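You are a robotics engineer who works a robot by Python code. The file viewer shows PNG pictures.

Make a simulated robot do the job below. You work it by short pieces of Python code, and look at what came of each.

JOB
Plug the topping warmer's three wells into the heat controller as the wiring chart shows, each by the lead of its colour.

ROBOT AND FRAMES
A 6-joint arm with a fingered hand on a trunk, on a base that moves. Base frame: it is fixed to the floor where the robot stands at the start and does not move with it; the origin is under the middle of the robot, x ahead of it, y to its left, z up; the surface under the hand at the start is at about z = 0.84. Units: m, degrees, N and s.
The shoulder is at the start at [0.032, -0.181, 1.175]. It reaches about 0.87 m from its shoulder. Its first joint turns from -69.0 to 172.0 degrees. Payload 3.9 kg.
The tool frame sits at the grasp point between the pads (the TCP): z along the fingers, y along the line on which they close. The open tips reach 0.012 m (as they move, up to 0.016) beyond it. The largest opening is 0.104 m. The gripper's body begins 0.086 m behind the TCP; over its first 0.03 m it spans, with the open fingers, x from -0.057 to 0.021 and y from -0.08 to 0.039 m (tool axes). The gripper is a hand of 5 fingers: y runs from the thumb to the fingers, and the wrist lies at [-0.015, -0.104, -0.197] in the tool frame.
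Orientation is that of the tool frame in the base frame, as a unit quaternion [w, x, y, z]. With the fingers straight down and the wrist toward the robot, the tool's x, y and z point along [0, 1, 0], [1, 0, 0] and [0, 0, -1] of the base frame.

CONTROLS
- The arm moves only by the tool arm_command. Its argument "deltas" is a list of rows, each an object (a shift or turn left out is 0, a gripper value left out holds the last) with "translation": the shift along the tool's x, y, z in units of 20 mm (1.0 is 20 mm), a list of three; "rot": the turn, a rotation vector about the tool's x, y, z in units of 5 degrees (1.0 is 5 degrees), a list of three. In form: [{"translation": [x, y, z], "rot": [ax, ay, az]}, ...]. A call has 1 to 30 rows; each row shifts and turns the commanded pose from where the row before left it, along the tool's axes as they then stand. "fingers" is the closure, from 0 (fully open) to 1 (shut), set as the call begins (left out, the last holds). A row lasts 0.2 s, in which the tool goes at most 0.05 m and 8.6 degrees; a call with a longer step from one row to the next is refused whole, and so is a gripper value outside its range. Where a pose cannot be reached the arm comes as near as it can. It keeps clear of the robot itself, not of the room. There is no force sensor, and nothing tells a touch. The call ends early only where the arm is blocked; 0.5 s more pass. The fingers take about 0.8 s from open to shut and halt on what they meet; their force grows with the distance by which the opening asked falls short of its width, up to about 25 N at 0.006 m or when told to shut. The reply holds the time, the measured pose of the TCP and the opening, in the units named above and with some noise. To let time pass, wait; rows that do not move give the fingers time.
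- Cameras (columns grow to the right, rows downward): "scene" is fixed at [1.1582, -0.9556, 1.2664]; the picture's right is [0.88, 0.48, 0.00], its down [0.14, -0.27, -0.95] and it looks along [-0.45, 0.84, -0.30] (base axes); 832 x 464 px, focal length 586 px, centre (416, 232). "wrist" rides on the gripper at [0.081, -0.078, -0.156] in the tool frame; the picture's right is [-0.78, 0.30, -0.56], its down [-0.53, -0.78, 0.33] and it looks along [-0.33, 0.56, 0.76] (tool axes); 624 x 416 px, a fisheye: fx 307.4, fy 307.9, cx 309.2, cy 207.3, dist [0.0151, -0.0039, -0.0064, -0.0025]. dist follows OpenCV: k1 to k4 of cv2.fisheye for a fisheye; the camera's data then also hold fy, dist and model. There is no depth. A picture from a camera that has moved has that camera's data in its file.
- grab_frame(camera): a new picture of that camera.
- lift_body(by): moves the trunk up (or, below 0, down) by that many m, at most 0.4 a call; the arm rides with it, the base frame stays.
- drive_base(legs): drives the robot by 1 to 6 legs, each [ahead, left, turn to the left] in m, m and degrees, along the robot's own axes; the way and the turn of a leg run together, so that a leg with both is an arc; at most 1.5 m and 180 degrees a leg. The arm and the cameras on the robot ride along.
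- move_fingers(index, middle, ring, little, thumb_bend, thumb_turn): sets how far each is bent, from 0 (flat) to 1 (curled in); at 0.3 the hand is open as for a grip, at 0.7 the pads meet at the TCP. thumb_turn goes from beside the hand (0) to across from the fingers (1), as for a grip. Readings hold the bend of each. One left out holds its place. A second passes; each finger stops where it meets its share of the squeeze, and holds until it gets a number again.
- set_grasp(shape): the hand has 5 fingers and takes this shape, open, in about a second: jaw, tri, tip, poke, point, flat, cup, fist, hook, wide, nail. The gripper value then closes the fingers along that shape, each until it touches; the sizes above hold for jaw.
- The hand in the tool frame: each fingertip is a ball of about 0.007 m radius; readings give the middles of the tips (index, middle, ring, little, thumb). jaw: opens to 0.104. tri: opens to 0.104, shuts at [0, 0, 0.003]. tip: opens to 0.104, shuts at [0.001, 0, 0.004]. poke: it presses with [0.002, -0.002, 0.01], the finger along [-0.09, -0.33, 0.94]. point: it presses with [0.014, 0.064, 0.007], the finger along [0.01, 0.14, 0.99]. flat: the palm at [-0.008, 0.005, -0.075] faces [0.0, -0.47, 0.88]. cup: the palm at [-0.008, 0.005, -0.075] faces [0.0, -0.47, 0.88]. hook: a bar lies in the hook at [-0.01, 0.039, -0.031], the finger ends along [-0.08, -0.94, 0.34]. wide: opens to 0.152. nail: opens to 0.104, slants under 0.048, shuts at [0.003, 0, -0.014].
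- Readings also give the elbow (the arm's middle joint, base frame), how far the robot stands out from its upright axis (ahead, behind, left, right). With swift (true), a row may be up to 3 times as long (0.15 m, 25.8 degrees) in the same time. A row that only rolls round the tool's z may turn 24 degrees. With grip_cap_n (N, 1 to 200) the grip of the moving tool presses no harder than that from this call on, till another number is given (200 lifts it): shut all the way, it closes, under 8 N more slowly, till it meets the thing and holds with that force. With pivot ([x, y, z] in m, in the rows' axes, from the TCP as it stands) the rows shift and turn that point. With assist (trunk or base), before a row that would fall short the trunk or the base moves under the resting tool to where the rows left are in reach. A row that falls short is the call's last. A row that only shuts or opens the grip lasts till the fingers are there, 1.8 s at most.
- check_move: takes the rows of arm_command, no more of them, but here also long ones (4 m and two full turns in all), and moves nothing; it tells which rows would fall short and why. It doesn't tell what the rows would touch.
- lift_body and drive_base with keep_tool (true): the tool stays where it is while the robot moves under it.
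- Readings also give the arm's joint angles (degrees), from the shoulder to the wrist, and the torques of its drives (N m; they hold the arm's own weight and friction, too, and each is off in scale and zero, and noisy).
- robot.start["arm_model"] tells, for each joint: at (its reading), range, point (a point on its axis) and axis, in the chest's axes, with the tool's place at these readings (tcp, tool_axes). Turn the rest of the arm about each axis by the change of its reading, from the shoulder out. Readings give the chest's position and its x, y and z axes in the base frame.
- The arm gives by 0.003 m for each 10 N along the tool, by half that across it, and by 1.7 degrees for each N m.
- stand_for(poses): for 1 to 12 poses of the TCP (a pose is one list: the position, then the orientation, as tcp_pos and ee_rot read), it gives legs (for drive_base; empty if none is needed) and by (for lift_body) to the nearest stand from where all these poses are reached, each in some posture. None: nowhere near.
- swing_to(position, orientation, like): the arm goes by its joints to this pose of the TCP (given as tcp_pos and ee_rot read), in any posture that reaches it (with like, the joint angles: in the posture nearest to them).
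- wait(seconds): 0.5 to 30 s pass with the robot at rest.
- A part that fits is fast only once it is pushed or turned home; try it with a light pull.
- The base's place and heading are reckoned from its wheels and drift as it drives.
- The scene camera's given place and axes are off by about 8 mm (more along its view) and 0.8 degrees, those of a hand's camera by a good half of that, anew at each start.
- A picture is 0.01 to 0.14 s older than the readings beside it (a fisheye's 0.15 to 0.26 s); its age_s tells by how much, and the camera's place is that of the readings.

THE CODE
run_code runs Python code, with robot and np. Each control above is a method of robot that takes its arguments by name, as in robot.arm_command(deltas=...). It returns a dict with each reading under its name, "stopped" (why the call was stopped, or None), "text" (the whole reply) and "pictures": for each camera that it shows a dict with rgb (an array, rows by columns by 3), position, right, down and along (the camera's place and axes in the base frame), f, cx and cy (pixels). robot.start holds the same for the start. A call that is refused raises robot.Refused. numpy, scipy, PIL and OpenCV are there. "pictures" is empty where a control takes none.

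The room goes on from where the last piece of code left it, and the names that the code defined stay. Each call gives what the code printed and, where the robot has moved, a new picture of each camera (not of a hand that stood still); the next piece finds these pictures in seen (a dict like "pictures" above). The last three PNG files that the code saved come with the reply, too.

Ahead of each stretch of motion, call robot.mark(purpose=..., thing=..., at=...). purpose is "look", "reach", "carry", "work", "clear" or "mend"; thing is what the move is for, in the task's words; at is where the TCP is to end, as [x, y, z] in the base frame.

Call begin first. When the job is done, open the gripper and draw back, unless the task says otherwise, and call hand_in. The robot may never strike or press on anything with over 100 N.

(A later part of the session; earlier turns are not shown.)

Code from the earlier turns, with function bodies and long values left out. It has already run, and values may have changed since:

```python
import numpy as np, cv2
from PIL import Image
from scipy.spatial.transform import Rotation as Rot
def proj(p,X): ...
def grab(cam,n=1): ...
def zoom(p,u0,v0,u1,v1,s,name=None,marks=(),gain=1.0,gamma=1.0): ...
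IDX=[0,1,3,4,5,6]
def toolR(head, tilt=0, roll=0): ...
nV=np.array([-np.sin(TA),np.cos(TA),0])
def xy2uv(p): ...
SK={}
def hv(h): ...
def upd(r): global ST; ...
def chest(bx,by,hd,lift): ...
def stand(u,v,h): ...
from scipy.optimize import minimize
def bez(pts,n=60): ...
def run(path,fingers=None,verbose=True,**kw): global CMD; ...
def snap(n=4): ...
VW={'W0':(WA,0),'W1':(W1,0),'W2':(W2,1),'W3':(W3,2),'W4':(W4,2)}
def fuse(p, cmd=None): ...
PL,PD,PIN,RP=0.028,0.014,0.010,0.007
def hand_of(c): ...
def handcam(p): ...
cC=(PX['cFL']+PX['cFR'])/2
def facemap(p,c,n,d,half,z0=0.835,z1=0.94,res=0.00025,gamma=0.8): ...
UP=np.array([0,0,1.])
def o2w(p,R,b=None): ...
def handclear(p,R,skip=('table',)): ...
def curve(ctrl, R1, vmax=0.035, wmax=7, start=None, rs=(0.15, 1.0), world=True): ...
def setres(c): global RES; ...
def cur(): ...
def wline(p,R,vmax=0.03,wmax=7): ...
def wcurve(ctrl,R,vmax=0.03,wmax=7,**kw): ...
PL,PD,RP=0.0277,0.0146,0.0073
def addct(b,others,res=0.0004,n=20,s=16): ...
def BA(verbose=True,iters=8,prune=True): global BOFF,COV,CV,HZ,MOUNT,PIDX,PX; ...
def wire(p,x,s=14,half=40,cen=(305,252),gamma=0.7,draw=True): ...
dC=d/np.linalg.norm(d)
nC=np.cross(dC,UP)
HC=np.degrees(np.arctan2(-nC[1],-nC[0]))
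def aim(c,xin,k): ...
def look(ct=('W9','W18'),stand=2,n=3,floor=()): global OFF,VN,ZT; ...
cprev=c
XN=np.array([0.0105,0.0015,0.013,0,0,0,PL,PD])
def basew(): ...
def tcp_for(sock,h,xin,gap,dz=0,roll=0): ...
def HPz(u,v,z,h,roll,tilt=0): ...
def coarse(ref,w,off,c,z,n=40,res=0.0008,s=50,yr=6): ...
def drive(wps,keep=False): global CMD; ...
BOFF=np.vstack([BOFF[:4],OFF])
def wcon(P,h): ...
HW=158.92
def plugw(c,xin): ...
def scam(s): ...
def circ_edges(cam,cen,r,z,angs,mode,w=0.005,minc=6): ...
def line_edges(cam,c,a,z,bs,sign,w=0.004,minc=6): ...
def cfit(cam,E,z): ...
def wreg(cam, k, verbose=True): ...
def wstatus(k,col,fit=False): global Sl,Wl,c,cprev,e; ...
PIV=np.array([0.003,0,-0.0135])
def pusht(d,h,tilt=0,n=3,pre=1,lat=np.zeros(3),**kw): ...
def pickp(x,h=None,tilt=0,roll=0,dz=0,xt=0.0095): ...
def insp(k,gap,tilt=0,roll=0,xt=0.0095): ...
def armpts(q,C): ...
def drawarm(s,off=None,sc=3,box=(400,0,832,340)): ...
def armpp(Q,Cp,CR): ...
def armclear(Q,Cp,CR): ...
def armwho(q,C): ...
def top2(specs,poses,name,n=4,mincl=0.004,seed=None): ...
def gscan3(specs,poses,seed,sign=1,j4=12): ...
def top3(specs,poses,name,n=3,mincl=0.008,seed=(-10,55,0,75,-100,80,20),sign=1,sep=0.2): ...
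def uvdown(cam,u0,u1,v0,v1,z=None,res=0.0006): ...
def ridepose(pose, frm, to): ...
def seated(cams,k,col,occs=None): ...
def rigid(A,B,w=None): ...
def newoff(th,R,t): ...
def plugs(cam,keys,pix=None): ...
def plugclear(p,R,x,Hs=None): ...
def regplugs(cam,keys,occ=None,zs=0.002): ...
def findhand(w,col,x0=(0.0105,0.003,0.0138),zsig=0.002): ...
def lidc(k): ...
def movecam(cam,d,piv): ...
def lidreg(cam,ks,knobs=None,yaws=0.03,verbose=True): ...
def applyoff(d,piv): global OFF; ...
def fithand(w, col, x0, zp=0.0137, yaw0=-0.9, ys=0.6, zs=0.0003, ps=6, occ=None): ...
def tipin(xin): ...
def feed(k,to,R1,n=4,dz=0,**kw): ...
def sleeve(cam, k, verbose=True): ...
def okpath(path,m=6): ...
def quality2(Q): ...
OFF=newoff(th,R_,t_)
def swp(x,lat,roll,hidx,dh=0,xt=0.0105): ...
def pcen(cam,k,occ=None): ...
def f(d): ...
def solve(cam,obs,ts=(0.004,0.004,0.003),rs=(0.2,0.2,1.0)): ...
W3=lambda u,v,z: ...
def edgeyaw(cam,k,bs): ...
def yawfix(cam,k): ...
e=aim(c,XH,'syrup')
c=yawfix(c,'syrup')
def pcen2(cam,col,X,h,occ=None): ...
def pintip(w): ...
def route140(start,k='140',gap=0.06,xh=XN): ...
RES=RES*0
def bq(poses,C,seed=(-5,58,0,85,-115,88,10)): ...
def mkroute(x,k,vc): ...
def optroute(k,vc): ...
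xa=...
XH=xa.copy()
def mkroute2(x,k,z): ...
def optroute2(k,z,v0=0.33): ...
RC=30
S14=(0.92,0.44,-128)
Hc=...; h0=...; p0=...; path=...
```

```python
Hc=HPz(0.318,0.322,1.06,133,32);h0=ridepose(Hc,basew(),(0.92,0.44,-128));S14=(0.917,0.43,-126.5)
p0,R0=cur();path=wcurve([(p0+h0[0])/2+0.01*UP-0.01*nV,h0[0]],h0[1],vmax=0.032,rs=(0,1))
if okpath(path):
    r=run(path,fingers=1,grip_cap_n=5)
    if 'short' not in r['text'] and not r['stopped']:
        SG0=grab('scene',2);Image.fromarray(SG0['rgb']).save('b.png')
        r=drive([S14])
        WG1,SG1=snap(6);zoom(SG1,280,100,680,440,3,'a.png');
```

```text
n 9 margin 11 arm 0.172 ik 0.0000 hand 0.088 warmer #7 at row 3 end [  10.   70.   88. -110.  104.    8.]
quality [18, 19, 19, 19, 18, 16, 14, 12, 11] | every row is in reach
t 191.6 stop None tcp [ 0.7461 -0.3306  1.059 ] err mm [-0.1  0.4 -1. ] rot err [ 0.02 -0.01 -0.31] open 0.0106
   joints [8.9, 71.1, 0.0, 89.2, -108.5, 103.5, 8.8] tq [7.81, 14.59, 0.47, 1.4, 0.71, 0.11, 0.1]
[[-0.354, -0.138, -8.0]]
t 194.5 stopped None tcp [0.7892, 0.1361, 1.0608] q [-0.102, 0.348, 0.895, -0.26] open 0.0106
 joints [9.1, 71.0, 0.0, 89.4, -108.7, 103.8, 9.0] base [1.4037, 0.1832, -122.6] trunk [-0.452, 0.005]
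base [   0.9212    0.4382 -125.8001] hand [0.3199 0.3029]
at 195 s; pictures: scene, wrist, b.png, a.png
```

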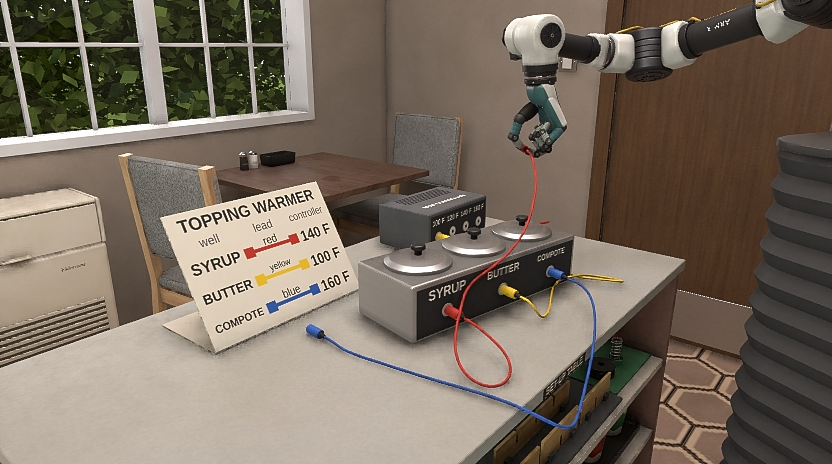

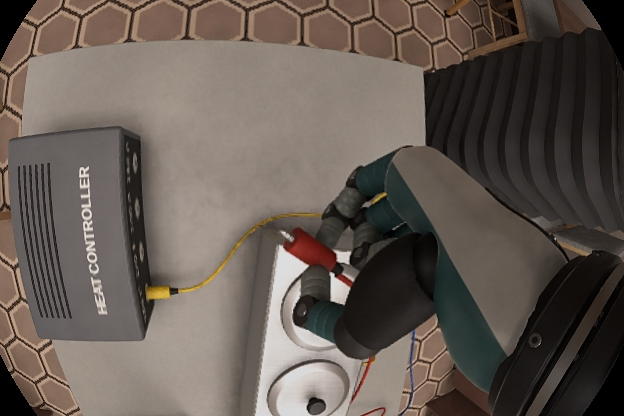

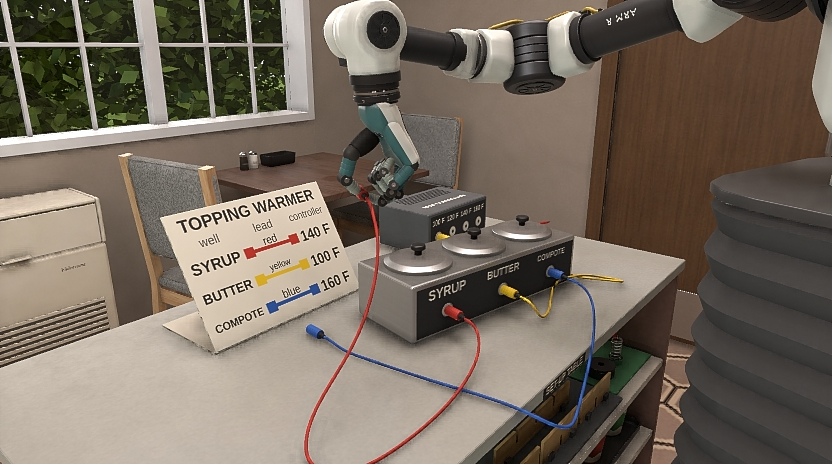

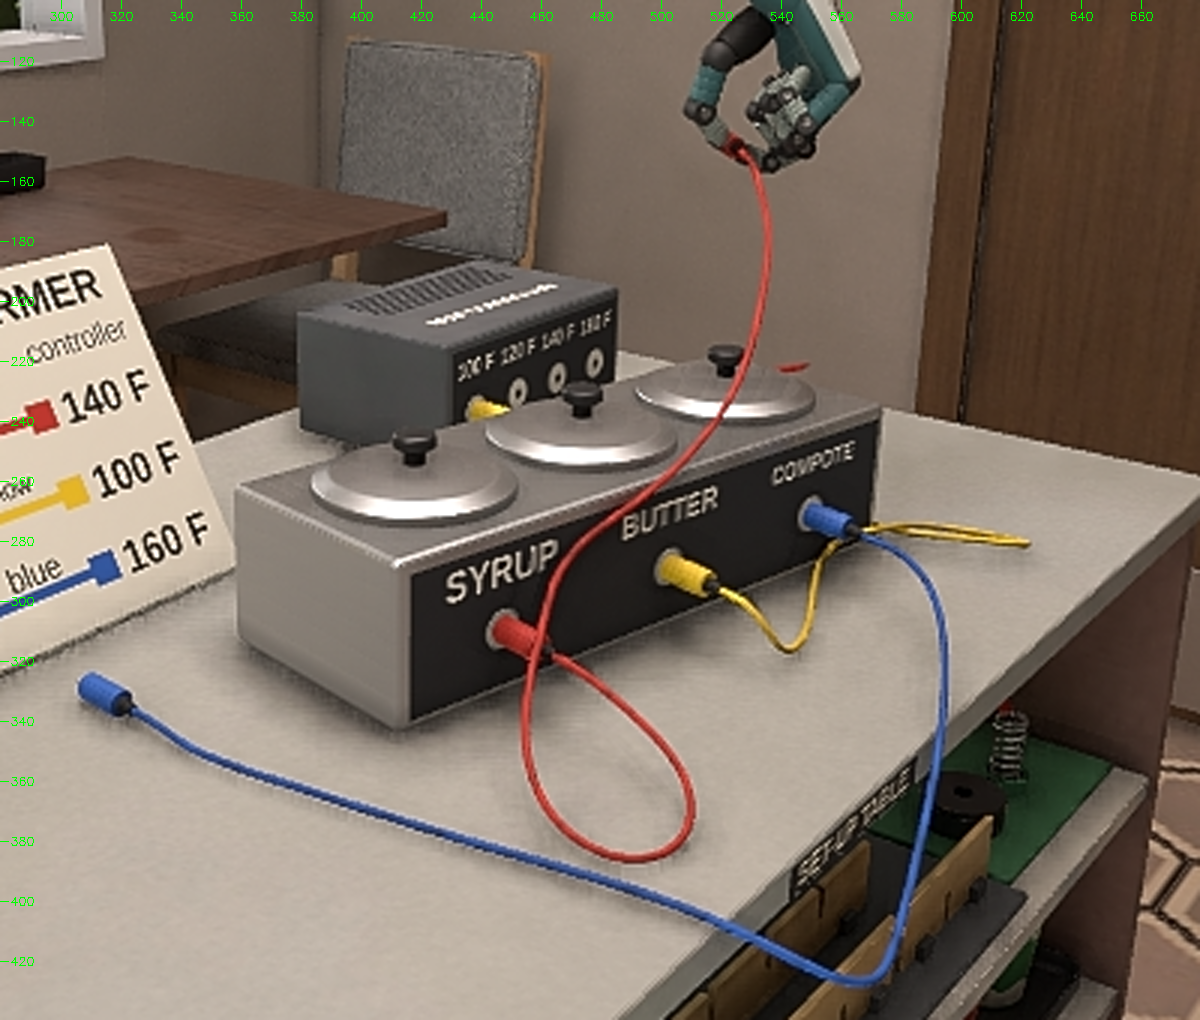

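```python
o5=coarse(CV['WA1'],fuse(WG1),OFF,cC-0.036*nC+0.03*dC,HZ[1],n=45,s=30,yr=3)
BOFF=np.vstack([BOFF[:5],o5]);OFF=o5.copy()
VW['WG1']=(fuse(WG1),5);addct('WG1',('WA1','W9','W18'),res=0.0006,n=18,s=14)
BA(2,iters=6);OFF=BOFF[5].copy();setres(CV['WG1']);print(basew(),xy2uv(cur()[0]))
for k in('100','120','140','160'): SK[k]=PX['h'+k].copy();print(k,SK[k])
cG1=CV['WG1'];Image.fromarray(facemap(cG1,(SK['120']+SK['140'])/2,nC,dC,0.115,res=0.0002)).save('a.png')
xa=fithand(WG1,'r',XH,0.0142,-0.8,0.8,0.0003);Image.fromarray(wire(handcam(WG1),xa,9,60,cen=(310,258))).save('b.png');seated([cG1],'100','y');sleeve(cG1,'100')
```

```text
score 0.95 off [-14.4  26.9  -3.5]
WA1 WG1 10 [-0.0002 -0.    ] [0.     0.0003]
W9 WG1 15 [-0.0001 -0.    ] [0.0001 0.0001]
W18 WG1 14 [-0.0001 -0.    ] [0.0001 0.0001]
it 5 mount deg [0.26 0.73 0.16] mm [1.2 0.3 5.9] sd [0.6 0.6 0.9] heights [0.8409 0.9353] [0.0011 0.0009]
base [[0.0, -0.0, 0.0], [1.3, -0.5, -0.0], [3.6, 9.7, 0.5], [-18.9, 18.4, -2.6], [-16.6, 12.8, -2.2], [-14.9, 26.6, -3.6]]
WA3 [ 0.03 -0.04 -0.  ] [-0.   0.  -0.8] | WG1 [-0.01 -0.02 -0.  ] [-0.   0.  -0.5] | 
large: {'cFR:W0': 3.0}
RES [-0.9 -1.2 -1.7] rot [ 0.17 -0.16  0.04]
[   0.9218    0.4411 -126.1815] [0.319  0.3084]
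100 [0.6285 0.1004 0.8807]
120 [0.6377 0.1493 0.8807]
140 [0.6469 0.1982 0.8807]
160 [0.6561 0.2471 0.8807]
inhand [ 0.0107  0.001   0.0147 -0.9094  4.0591] rms 0.46
100 front face gap -0.3 lat -0.4 up 0.0 mm yaw 0.5 pitch 0.5
100 sleeve end 37.0 mm lat -1.3 (contrast 157)
at 195 s; pictures: a.png, b.png
```

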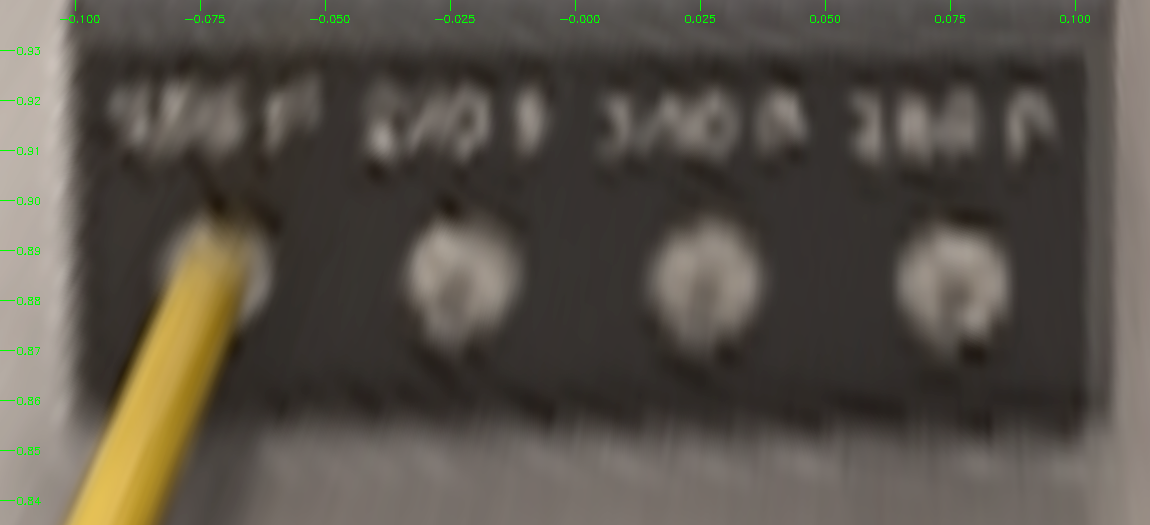

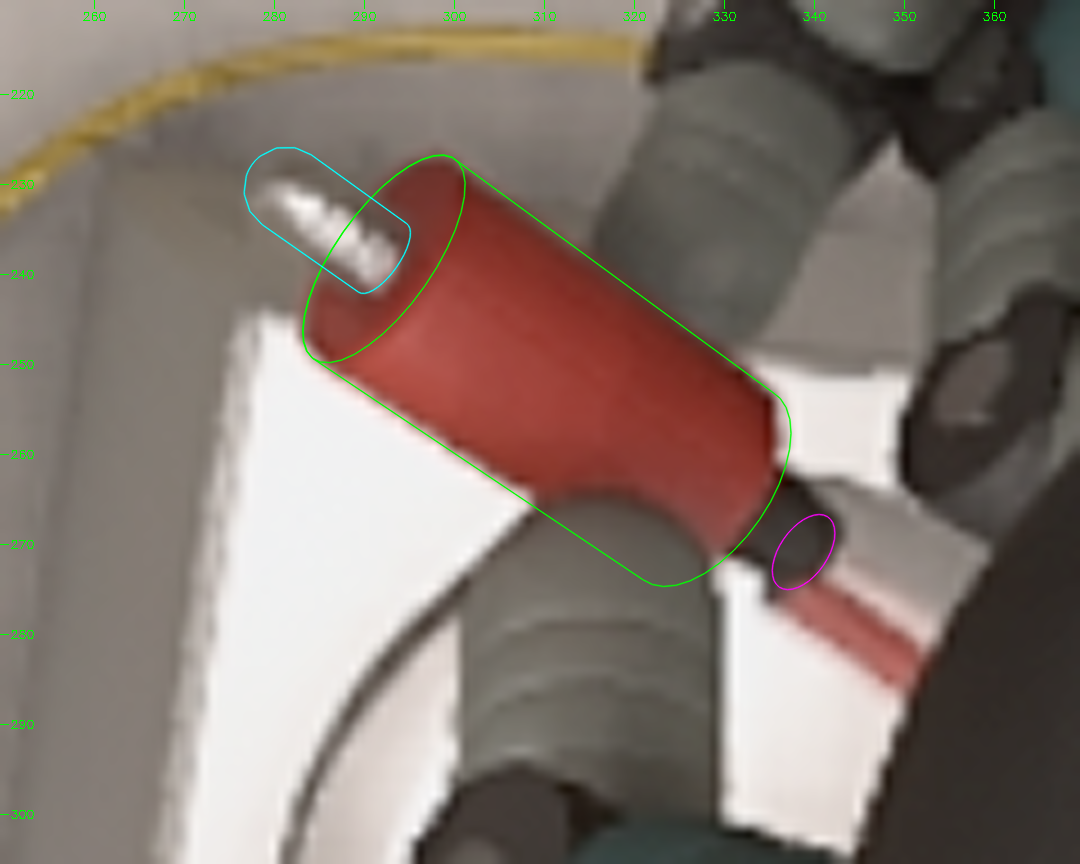

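```python
XH=xa.copy();RES=RES*0.3
def prepose(k,gap,roll,frac=0.5,dz=0):
    h=HC if k[0]=='1' else HW;x=XH.copy();x[4]*=frac;R=tcp_for(SK[k],h,x,gap,0,roll)[1]
    return SK[k]-gap*hv(h)+dz*UP-R@tipin(XH),R
pA,RA_=prepose('140',0.010,RC)
path=wcurve([W3(0.30,0.35,1.01),pA-0.07*hv(HC)+0.03*UP+0.012*nV,pA-0.035*hv(HC),pA],RA_,vmax=0.026,rs=(0,0.75))
ok=okpath(path);print([round(float(handclear(*o2w(*x))[0]),3) for x in path])
def cstatus(k,col,first=False):
    global c,cprev,e,Wl,Sl
    cprev=c;nm,c=look(ct=('W9','W18','WG1'),stand=STN,n=5);Wl=VW[nm][0];Sl=grab('scene',5);print('lag',((hand_of(c)[0]-cur()[0])@hv(HC)*1000).round(1),'d',((hand_of(c)[0]-cur()[0])*1000).round(1));e=aim(c,XH,k)
    Image.fromarray(np.hstack([wire(handcam(cprev),XH,9,45,cen=(325,255)),wire(handcam(c),XH,9,45,cen=(325,255))])).save('a.png')
    u=proj(CV['S'],SK[k]+0.02*nC);Image.fromarray(np.hstack([wire(scam(Sl),plugw(c,XH),18,22,cen=u,gamma=0.7),wire(scam(Sl),plugw(c,XH),18,22,cen=u,gamma=0.7,draw=False)])).save('b.png')
STN=5
if ok:
    r=run(path,fingers=1,grip_cap_n=5);c=cG1;cstatus('140','r');Wl['st']=ST
    xa=fithand(Wl,'r',XH,0.0142,-0.8,0.8,0.0003);aim(c,xa,'140');zoom(Sl,340,130,660,420,3,'c.png')
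```

```text
n 12 margin 13 arm 0.122 ik 0.0001 hand 0.022 ctrl #10 at row 11 end [  26.   49.   41. -142.   85.  -62.]
quality [13, 17, 19, 21, 21, 22, 22, 24, 25, 26, 23, 22] | every row is in reach
[0.121, 0.112, 0.096, 0.082, 0.067, 0.055, 0.05, 0.047, 0.056, 0.042, 0.029, 0.022]
t 198.4 stop None tcp [0.6957 0.156  0.8658] err mm [ 0.4 -1.2 -1.8] rot err [ 0.15 -0.13 -0.12] open 0.0105
   joints [24.5, 49.8, 0.0, 42.1, -141.1, 85.4, -62.1] tq [9.71, 14.11, 0.35, 3.88, 0.66, -0.09, 0.04]
W9 W29 14 [0.0011 0.0005] [0.0002 0.0007]
W18 W29 14 [0.0011 0.0005] [0.0002 0.0007]
WG1 W29 12 [0.0012 0.0007] [0.0002 0.0007]
it 4 mount deg [0.24 0.74 0.18] mm [1.3 0.4 6. ] sd [0.6 0.6 0.8] heights [0.8409 0.9353] [0.0011 0.0009]
base [[0.0, -0.0, 0.0], [1.4, -0.6, 0.0], [3.7, 9.6, 0.5], [-18.9, 18.2, -2.7], [-16.7, 12.7, -2.2], [-15.3, 26.0, -3.5]]
WG1 [-0.03 -0.01 -0.03] [ 0.6  0.4 -0.3] | W29 [ 0.01 -0.03  0.03] [-0.6 -0.4 -1.6] | 
large: {'cFR:W0': 2.9}
lag 0.6 d [-0.7 -0.3 -2.3]
tip: in -8.9 left 1.0 up -2.5 mm; yaw -1.1 pitch 1.6
inhand [ 0.0111  0.0013  0.014  -0.7739 -1.0664] rms 0.32
tip: in -8.5 left 2.7 up -4.7 mm; yaw 1.6 pitch -2.8
at 199 s; pictures: scene, wrist, a.png, b.png, c.png
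```

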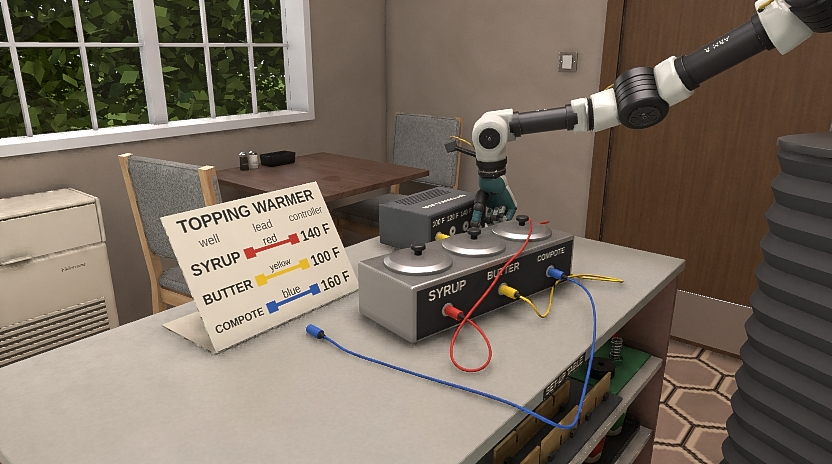

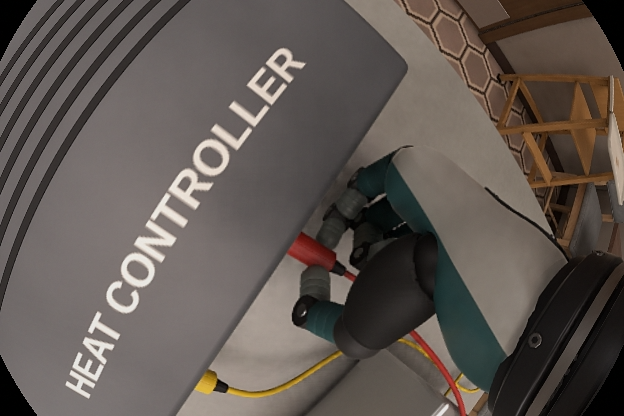

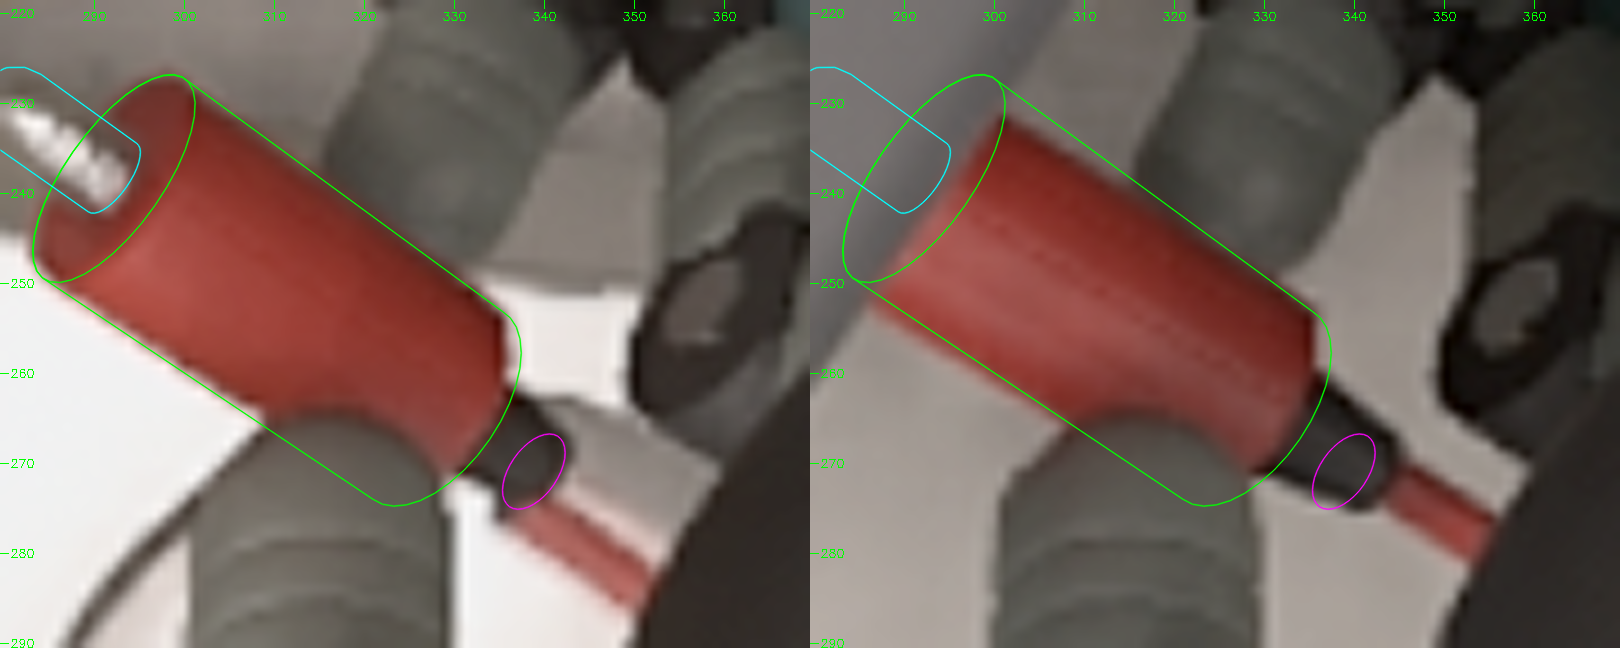

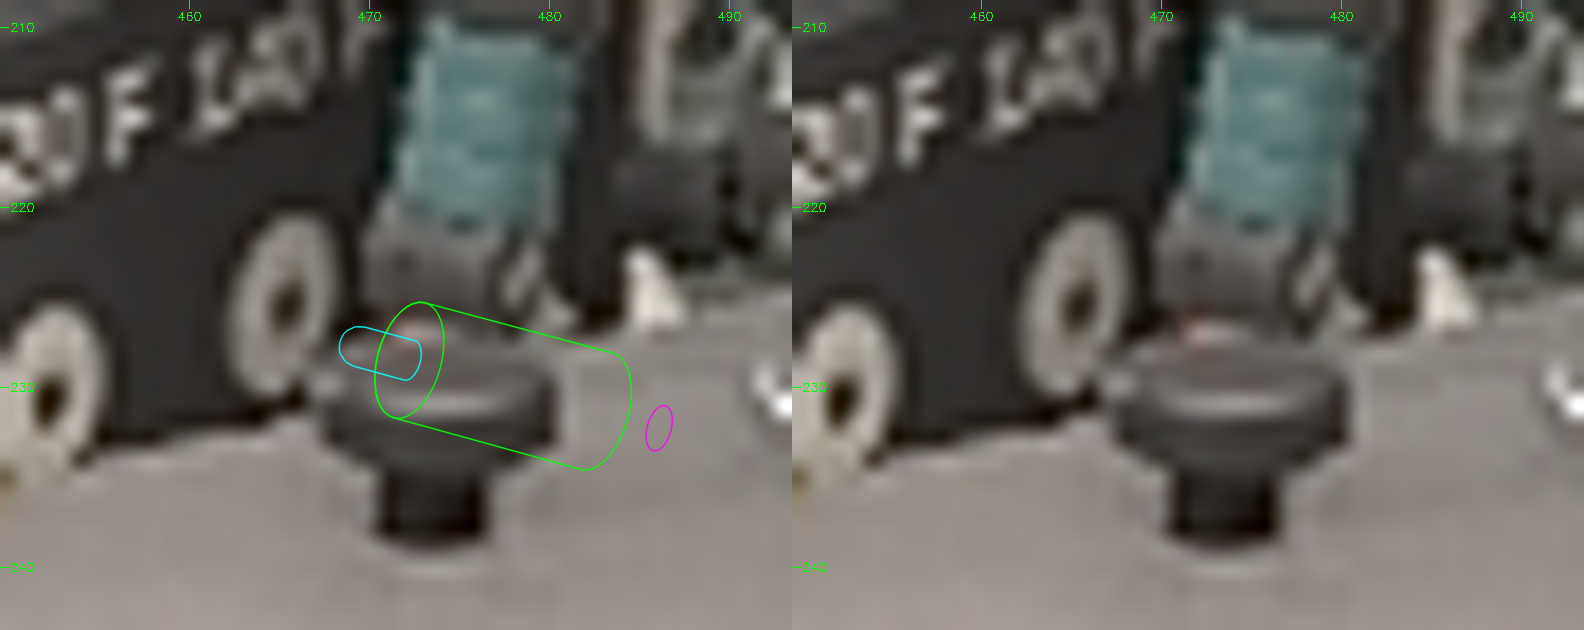

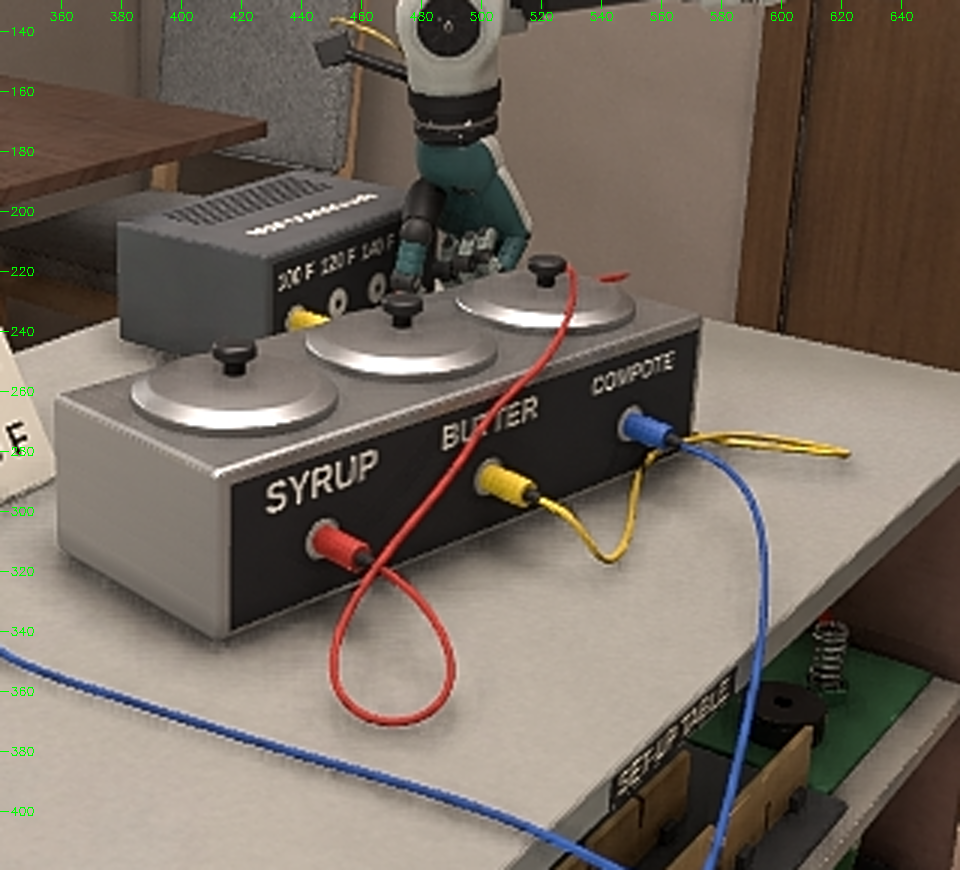

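```python
import inspect
XH=xa.copy();setres(c);e=aim(c,XH,'140')
p0,R0=cur()
for fr in (0.5,1):
    p1,R1=prepose('140',0.0035,RC,frac=fr)
    print(fr,((p1-p0)*1000).round(1),np.degrees(Rot.from_matrix(R0.T@R1).as_rotvec()).round(2))
    try: print(handclear(p1,R1))
    except Exception as ex: print(ex)
Image.fromarray(wire(handcam(c),XH,6,70,cen=(325,255))).save('a.png')
```

```text
RES [-1.  -0.7 -2.8] rot [ 0.12 -0.23 -0.09]
tip: in -8.5 left 2.7 up -4.7 mm; yaw 1.6 pitch -2.8
0.5 [-5.2  2.8  3.3] [-0.04  2.58  0.17]
(np.float64(0.018144996252746258), 'ctrl', 10)
1 [-5.4  2.7  3. ] [-0.05  3.11  0.17]
(np.float64(0.01871373888533099), 'ctrl', 10)
at 199 s; pictures: a.png
```

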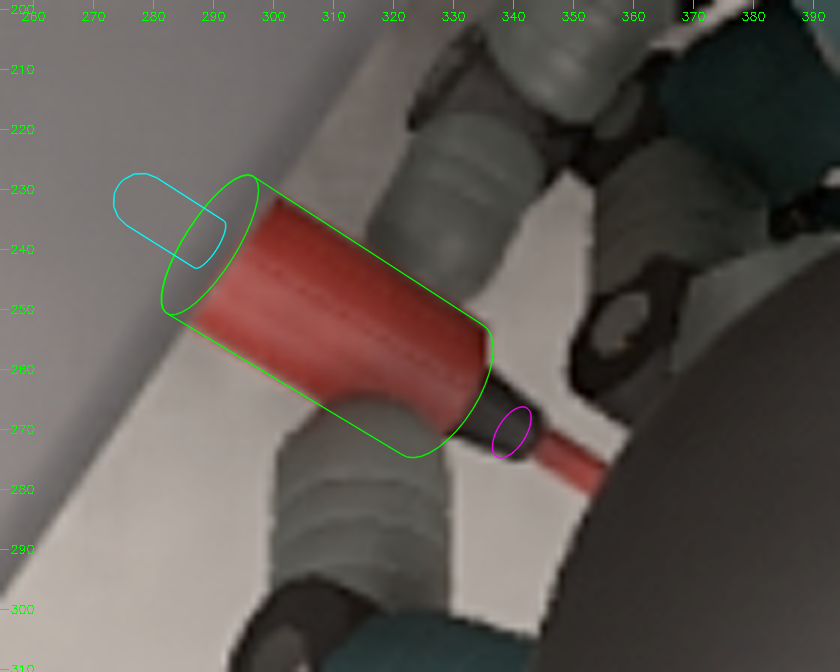

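```python
p1,R1=prepose('140',0.0035,RC,frac=0.8)
path=wline(p1,R1,vmax=0.004,wmax=1.5)
print(len(path))
if okpath(path):
    robot.mark(purpose='work',thing='red plug into the 140 F socket',at=[float(x) for x in prepose('140',-0.015,RC,frac=0.8)[0]])
    run(path,fingers=1,grip_cap_n=5)
    cstatus('140','r')
    xb=fithand(Wl,'r',XH,zp=0.0142);aim(c,xb,'140')
```

```text
4
n 4 margin 17 arm 0.123 ik 0.0001 hand 0.019 ctrl #10 at row 3 end [  23.   50.   44. -141.   84.  -59.]
quality [23, 23, 23, 23] | every row is in reach
t 200.3 stop None tcp [0.6879 0.1588 0.869 ] err mm [-1.9 -0.9 -1.7] rot err [ 0.09 -0.1  -0.02] open 0.0105
   joints [23.0, 50.3, 0.0, 44.7, -141.1, 84.3, -58.8] tq [10.46, 13.26, 0.37, 4.07, 0.56, 0.07, 0.08]
W9 W30 14 [-0.0003  0.0003] [0.     0.0005]
W18 W30 14 [-0.0003  0.0003] [0.     0.0005]
WG1 W30 12 [-0.0003  0.0004] [0.0001 0.0005]
it 4 mount deg [0.25 0.75 0.19] mm [1.2 0.4 6.1] sd [0.6 0.6 0.8] heights [0.8409 0.9353] [0.001  0.0009]
base [[0.0, -0.0, 0.0], [1.3, -0.6, 0.0], [3.7, 9.4, 0.5], [-18.9, 18.0, -2.7], [-16.8, 12.7, -2.2], [-15.3, 25.7, -3.6]]
W29 [ 0.01 -0.03  0.06] [-0.7 -0.2 -1.5] | W30 [ 0.04 -0.02 -0.08] [ 0.2 -0.5 -1.2] | 
large: {'cFR:W0': 2.9}
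lag 0.3 d [-0.4 -0.1  0.2]
tip: in -3.3 left 0.4 up 0.2 mm; yaw -0.0 pitch -0.3
inhand [ 0.0113  0.0014  0.0138 -0.8556 -2.9549] rms 0.26
tip: in -3.1 left 0.9 up -0.7 mm; yaw 0.9 pitch -1.9
at 200 s; pictures: scene, wrist, a.png, b.png
```

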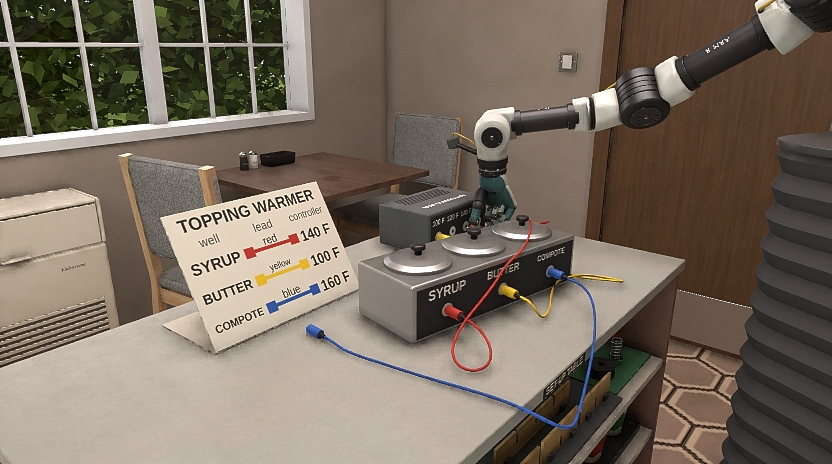

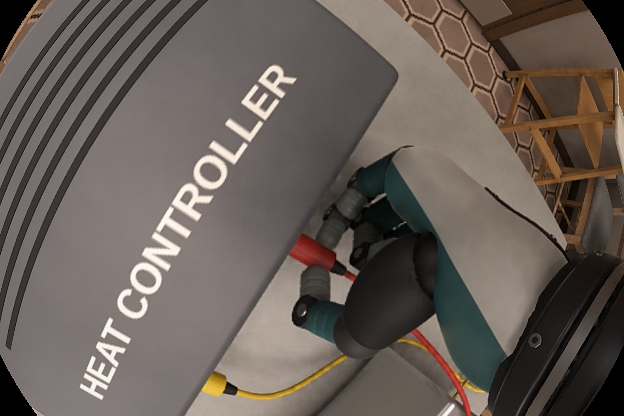

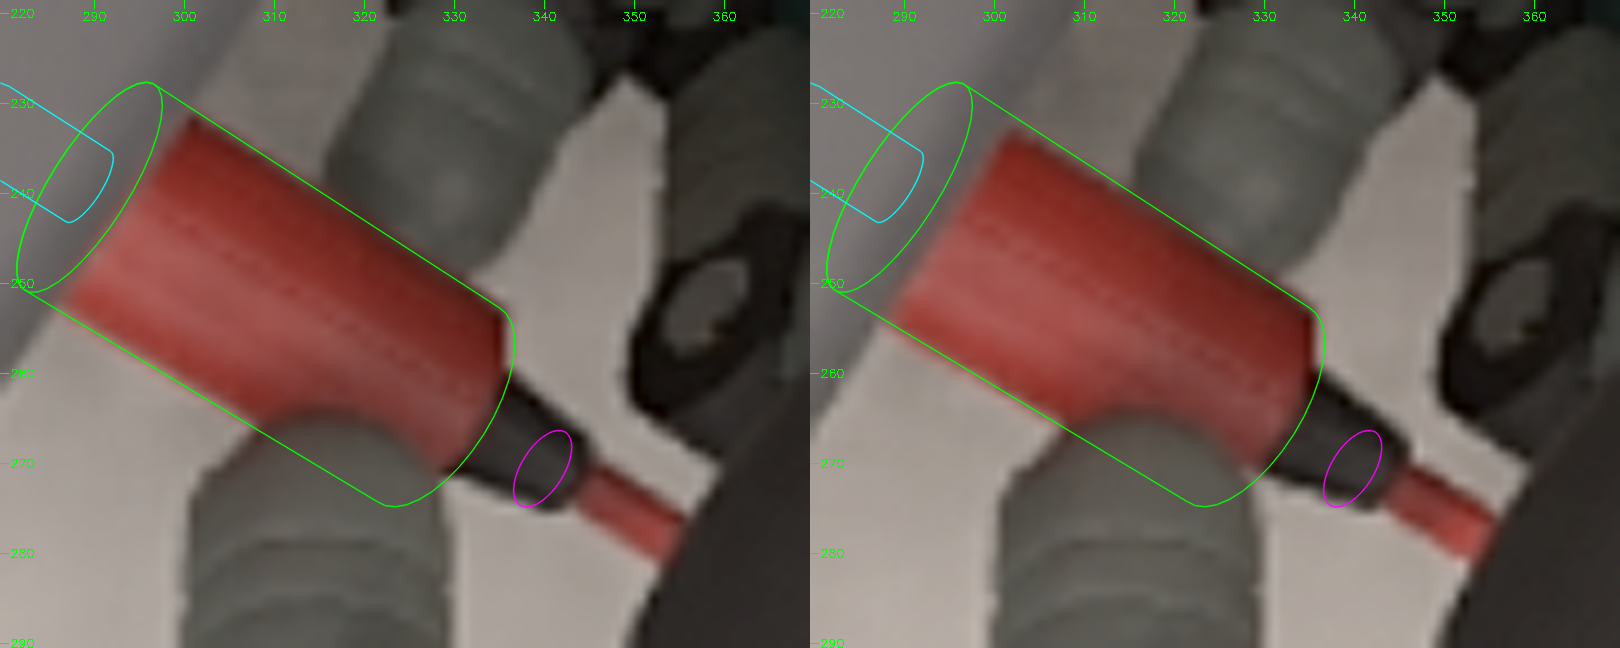

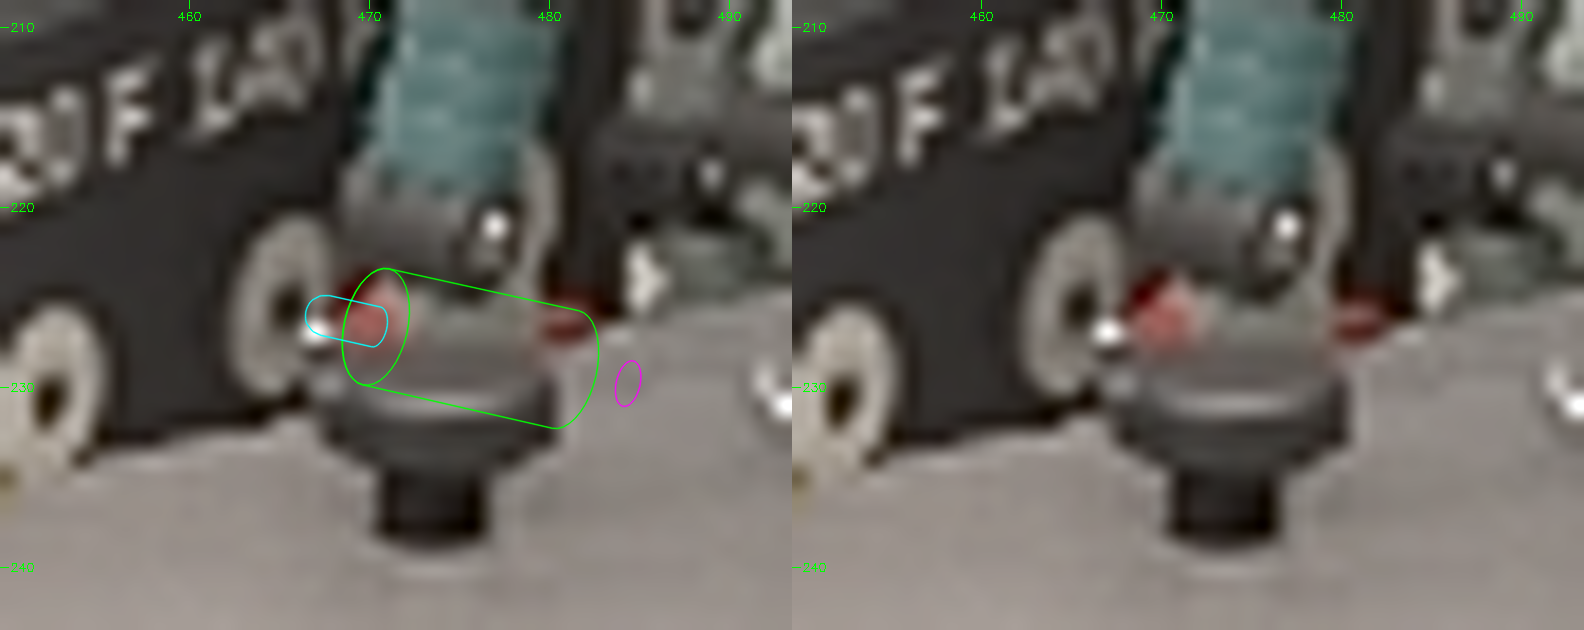

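```python
XH=0.7*xb+0.3*xa;setres(c);aim(c,XH,'140')
R1=prepose('140',0,RC,frac=0.9)[1]
feed('140',0.0055,R1,fingers=1,grip_cap_n=8)
cstatus('140','r');xb=fithand(Wl,'r',XH,zp=0.0142);aim(c,xb,'140');sleeve(c,'140')
```

```text
RES [-1.3 -0.8 -2.6] rot [ 0.13 -0.11 -0.08]
tip: in -3.2 left 0.8 up -0.4 mm; yaw 0.6 pitch -1.4
t 201.5 stop None tcp [0.6807 0.1596 0.8691] err mm [-0.3 -1.6 -1.3] rot err [ 0.21 -0.44  0.07] open 0.01
   joints [24.6, 50.0, 0.0, 42.4, -142.6, 83.2, -59.4] tq [11.34, 15.23, 0.35, 4.59, 0.32, -0.76, 0.12]
W9 W31 13 [-0.0002  0.0002] [0.0001 0.0005]
W18 W31 13 [-0.0002  0.0002] [0.0001 0.0005]
WG1 W31 12 [-0.0002  0.0004] [0.0001 0.0005]
it 4 mount deg [0.25 0.75 0.2 ] mm [1.2 0.5 6.2] sd [0.6 0.6 0.8] heights [0.8408 0.9353] [0.001  0.0009]
base [[0.0, -0.0, 0.0], [1.3, -0.6, 0.0], [3.7, 9.3, 0.5], [-18.9, 17.9, -2.7], [-16.9, 12.7, -2.2], [-15.2, 25.5, -3.6]]
W30 [ 0.04 -0.02 -0.07] [ 0.1 -0.4 -1. ] | W31 [ 0.05 -0.02 -0.02] [ 0.2 -0.4 -1.3] | 
large: {'cFR:W0': 2.9}
lag -1.5 d [ 1.5 -0.2  0.2]
tip: in 4.1 left 0.1 up -0.0 mm; yaw 0.1 pitch -0.6
inhand [  0.0091   0.0014   0.013   -0.7365 -11.1626] rms 0.57
tip: in 1.7 left 2.4 up -3.9 mm; yaw 4.5 pitch -8.2
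140 sleeve end 42.2 mm lat 1.1 (contrast 84)
at 202 s; pictures: scene, wrist, a.png, b.png
```

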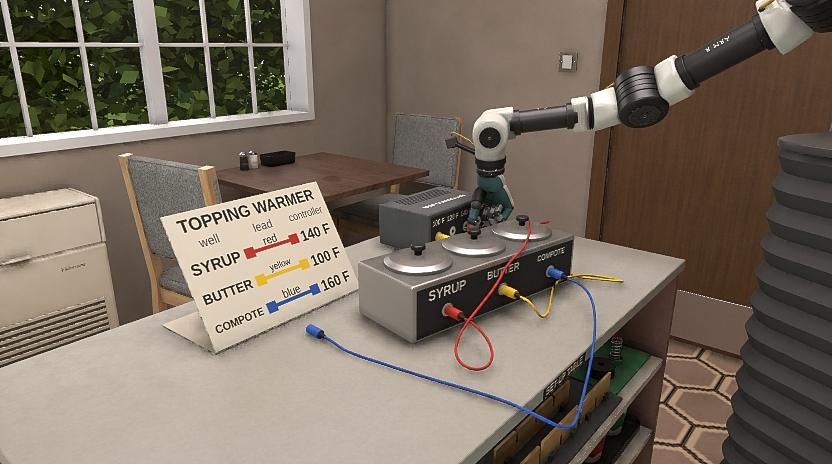

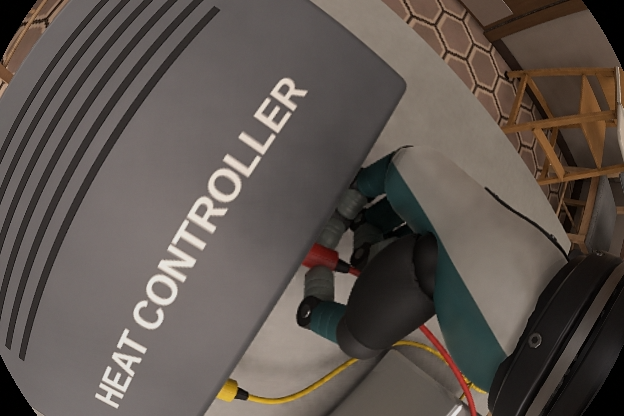

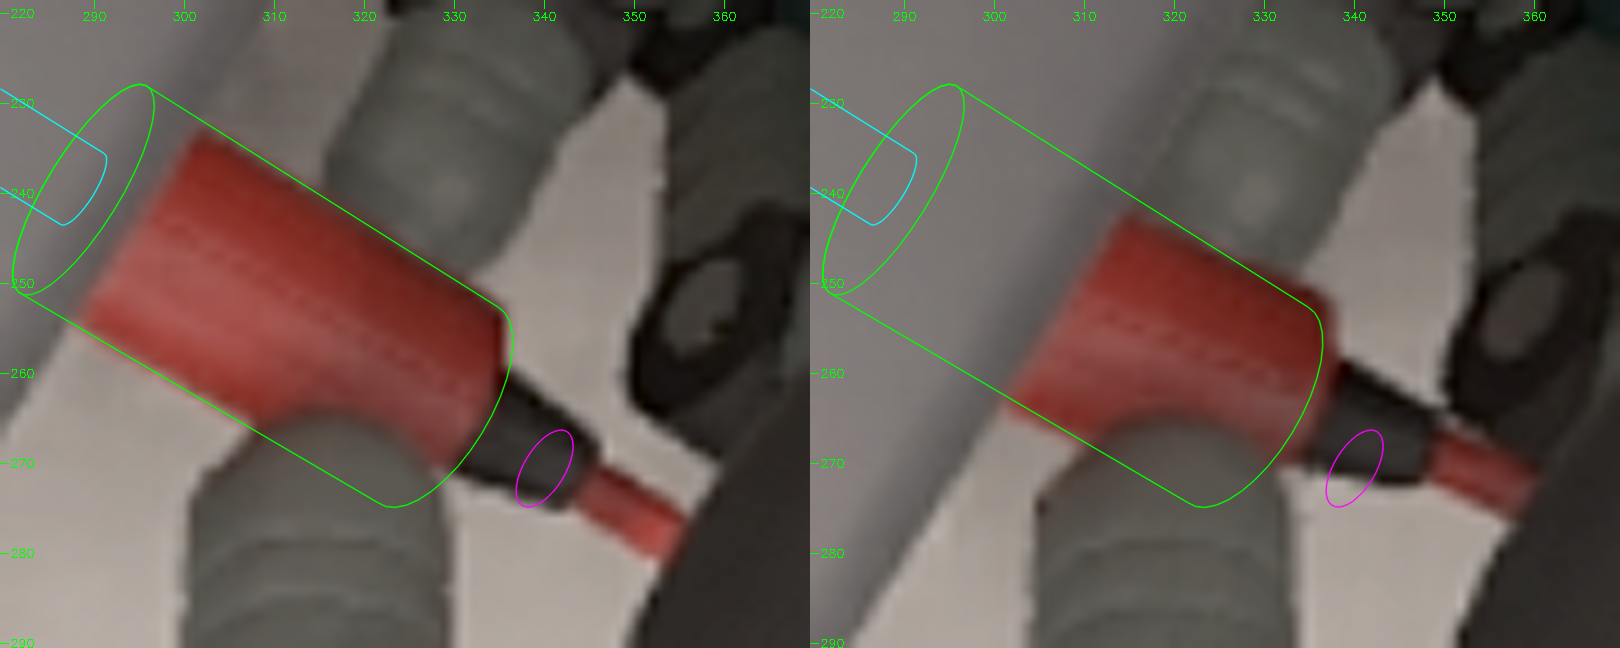

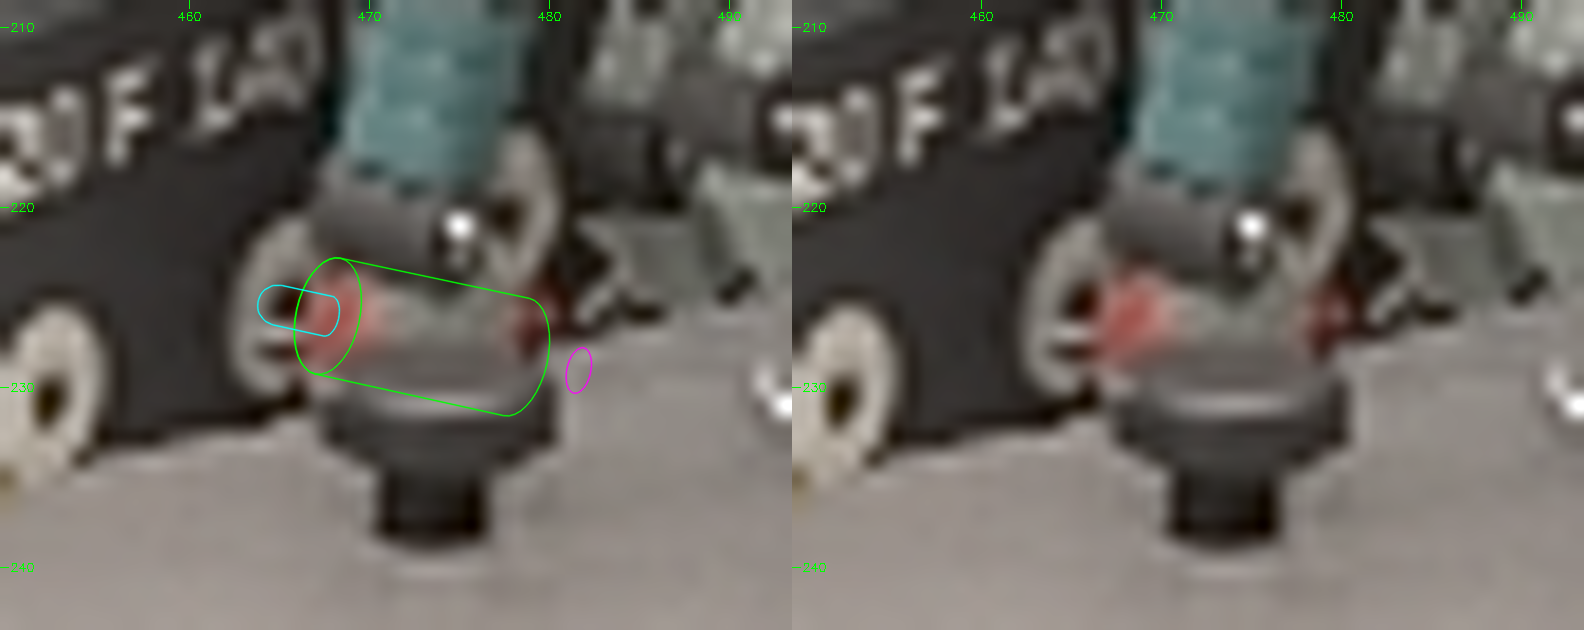

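```python
Sc=grab('scene',20);sc=scam(Sc)
u=proj(CV['S'],SK['140']);print(u,proj(sc,SK['140']),proj(sc,SK['120']),proj(sc,SK['100']),proj(sc,SK['140']+0.001*UP)-proj(sc,SK['140']),proj(sc,SK['140']+0.001*hv(HC+90))-proj(sc,SK['140']),proj(sc,SK['140']-0.001*hv(HC))-proj(sc,SK['140']))
print(PIN,PL,PD,PIV)
Image.fromarray(np.hstack([wire(sc,plugw(c,xb),22,20,cen=u,gamma=0.8),wire(sc,plugw(c,xb),22,20,cen=u,gamma=0.8,draw=False)])).save('b.png')
Image.fromarray(wire(handcam(c),xb,9,45,cen=(325,255))).save('a.png')
```

```text
[465.5095 225.5693] [465.5095 225.5693] [452.3402 230.7631] [438.39   236.2662] [ 0.0133 -0.4295] [-0.2567  0.1018] [0.3709 0.0854]
0.01 0.0277 0.0146 [ 0.003   0.     -0.0135]
at 202 s; pictures: b.png, a.png
```

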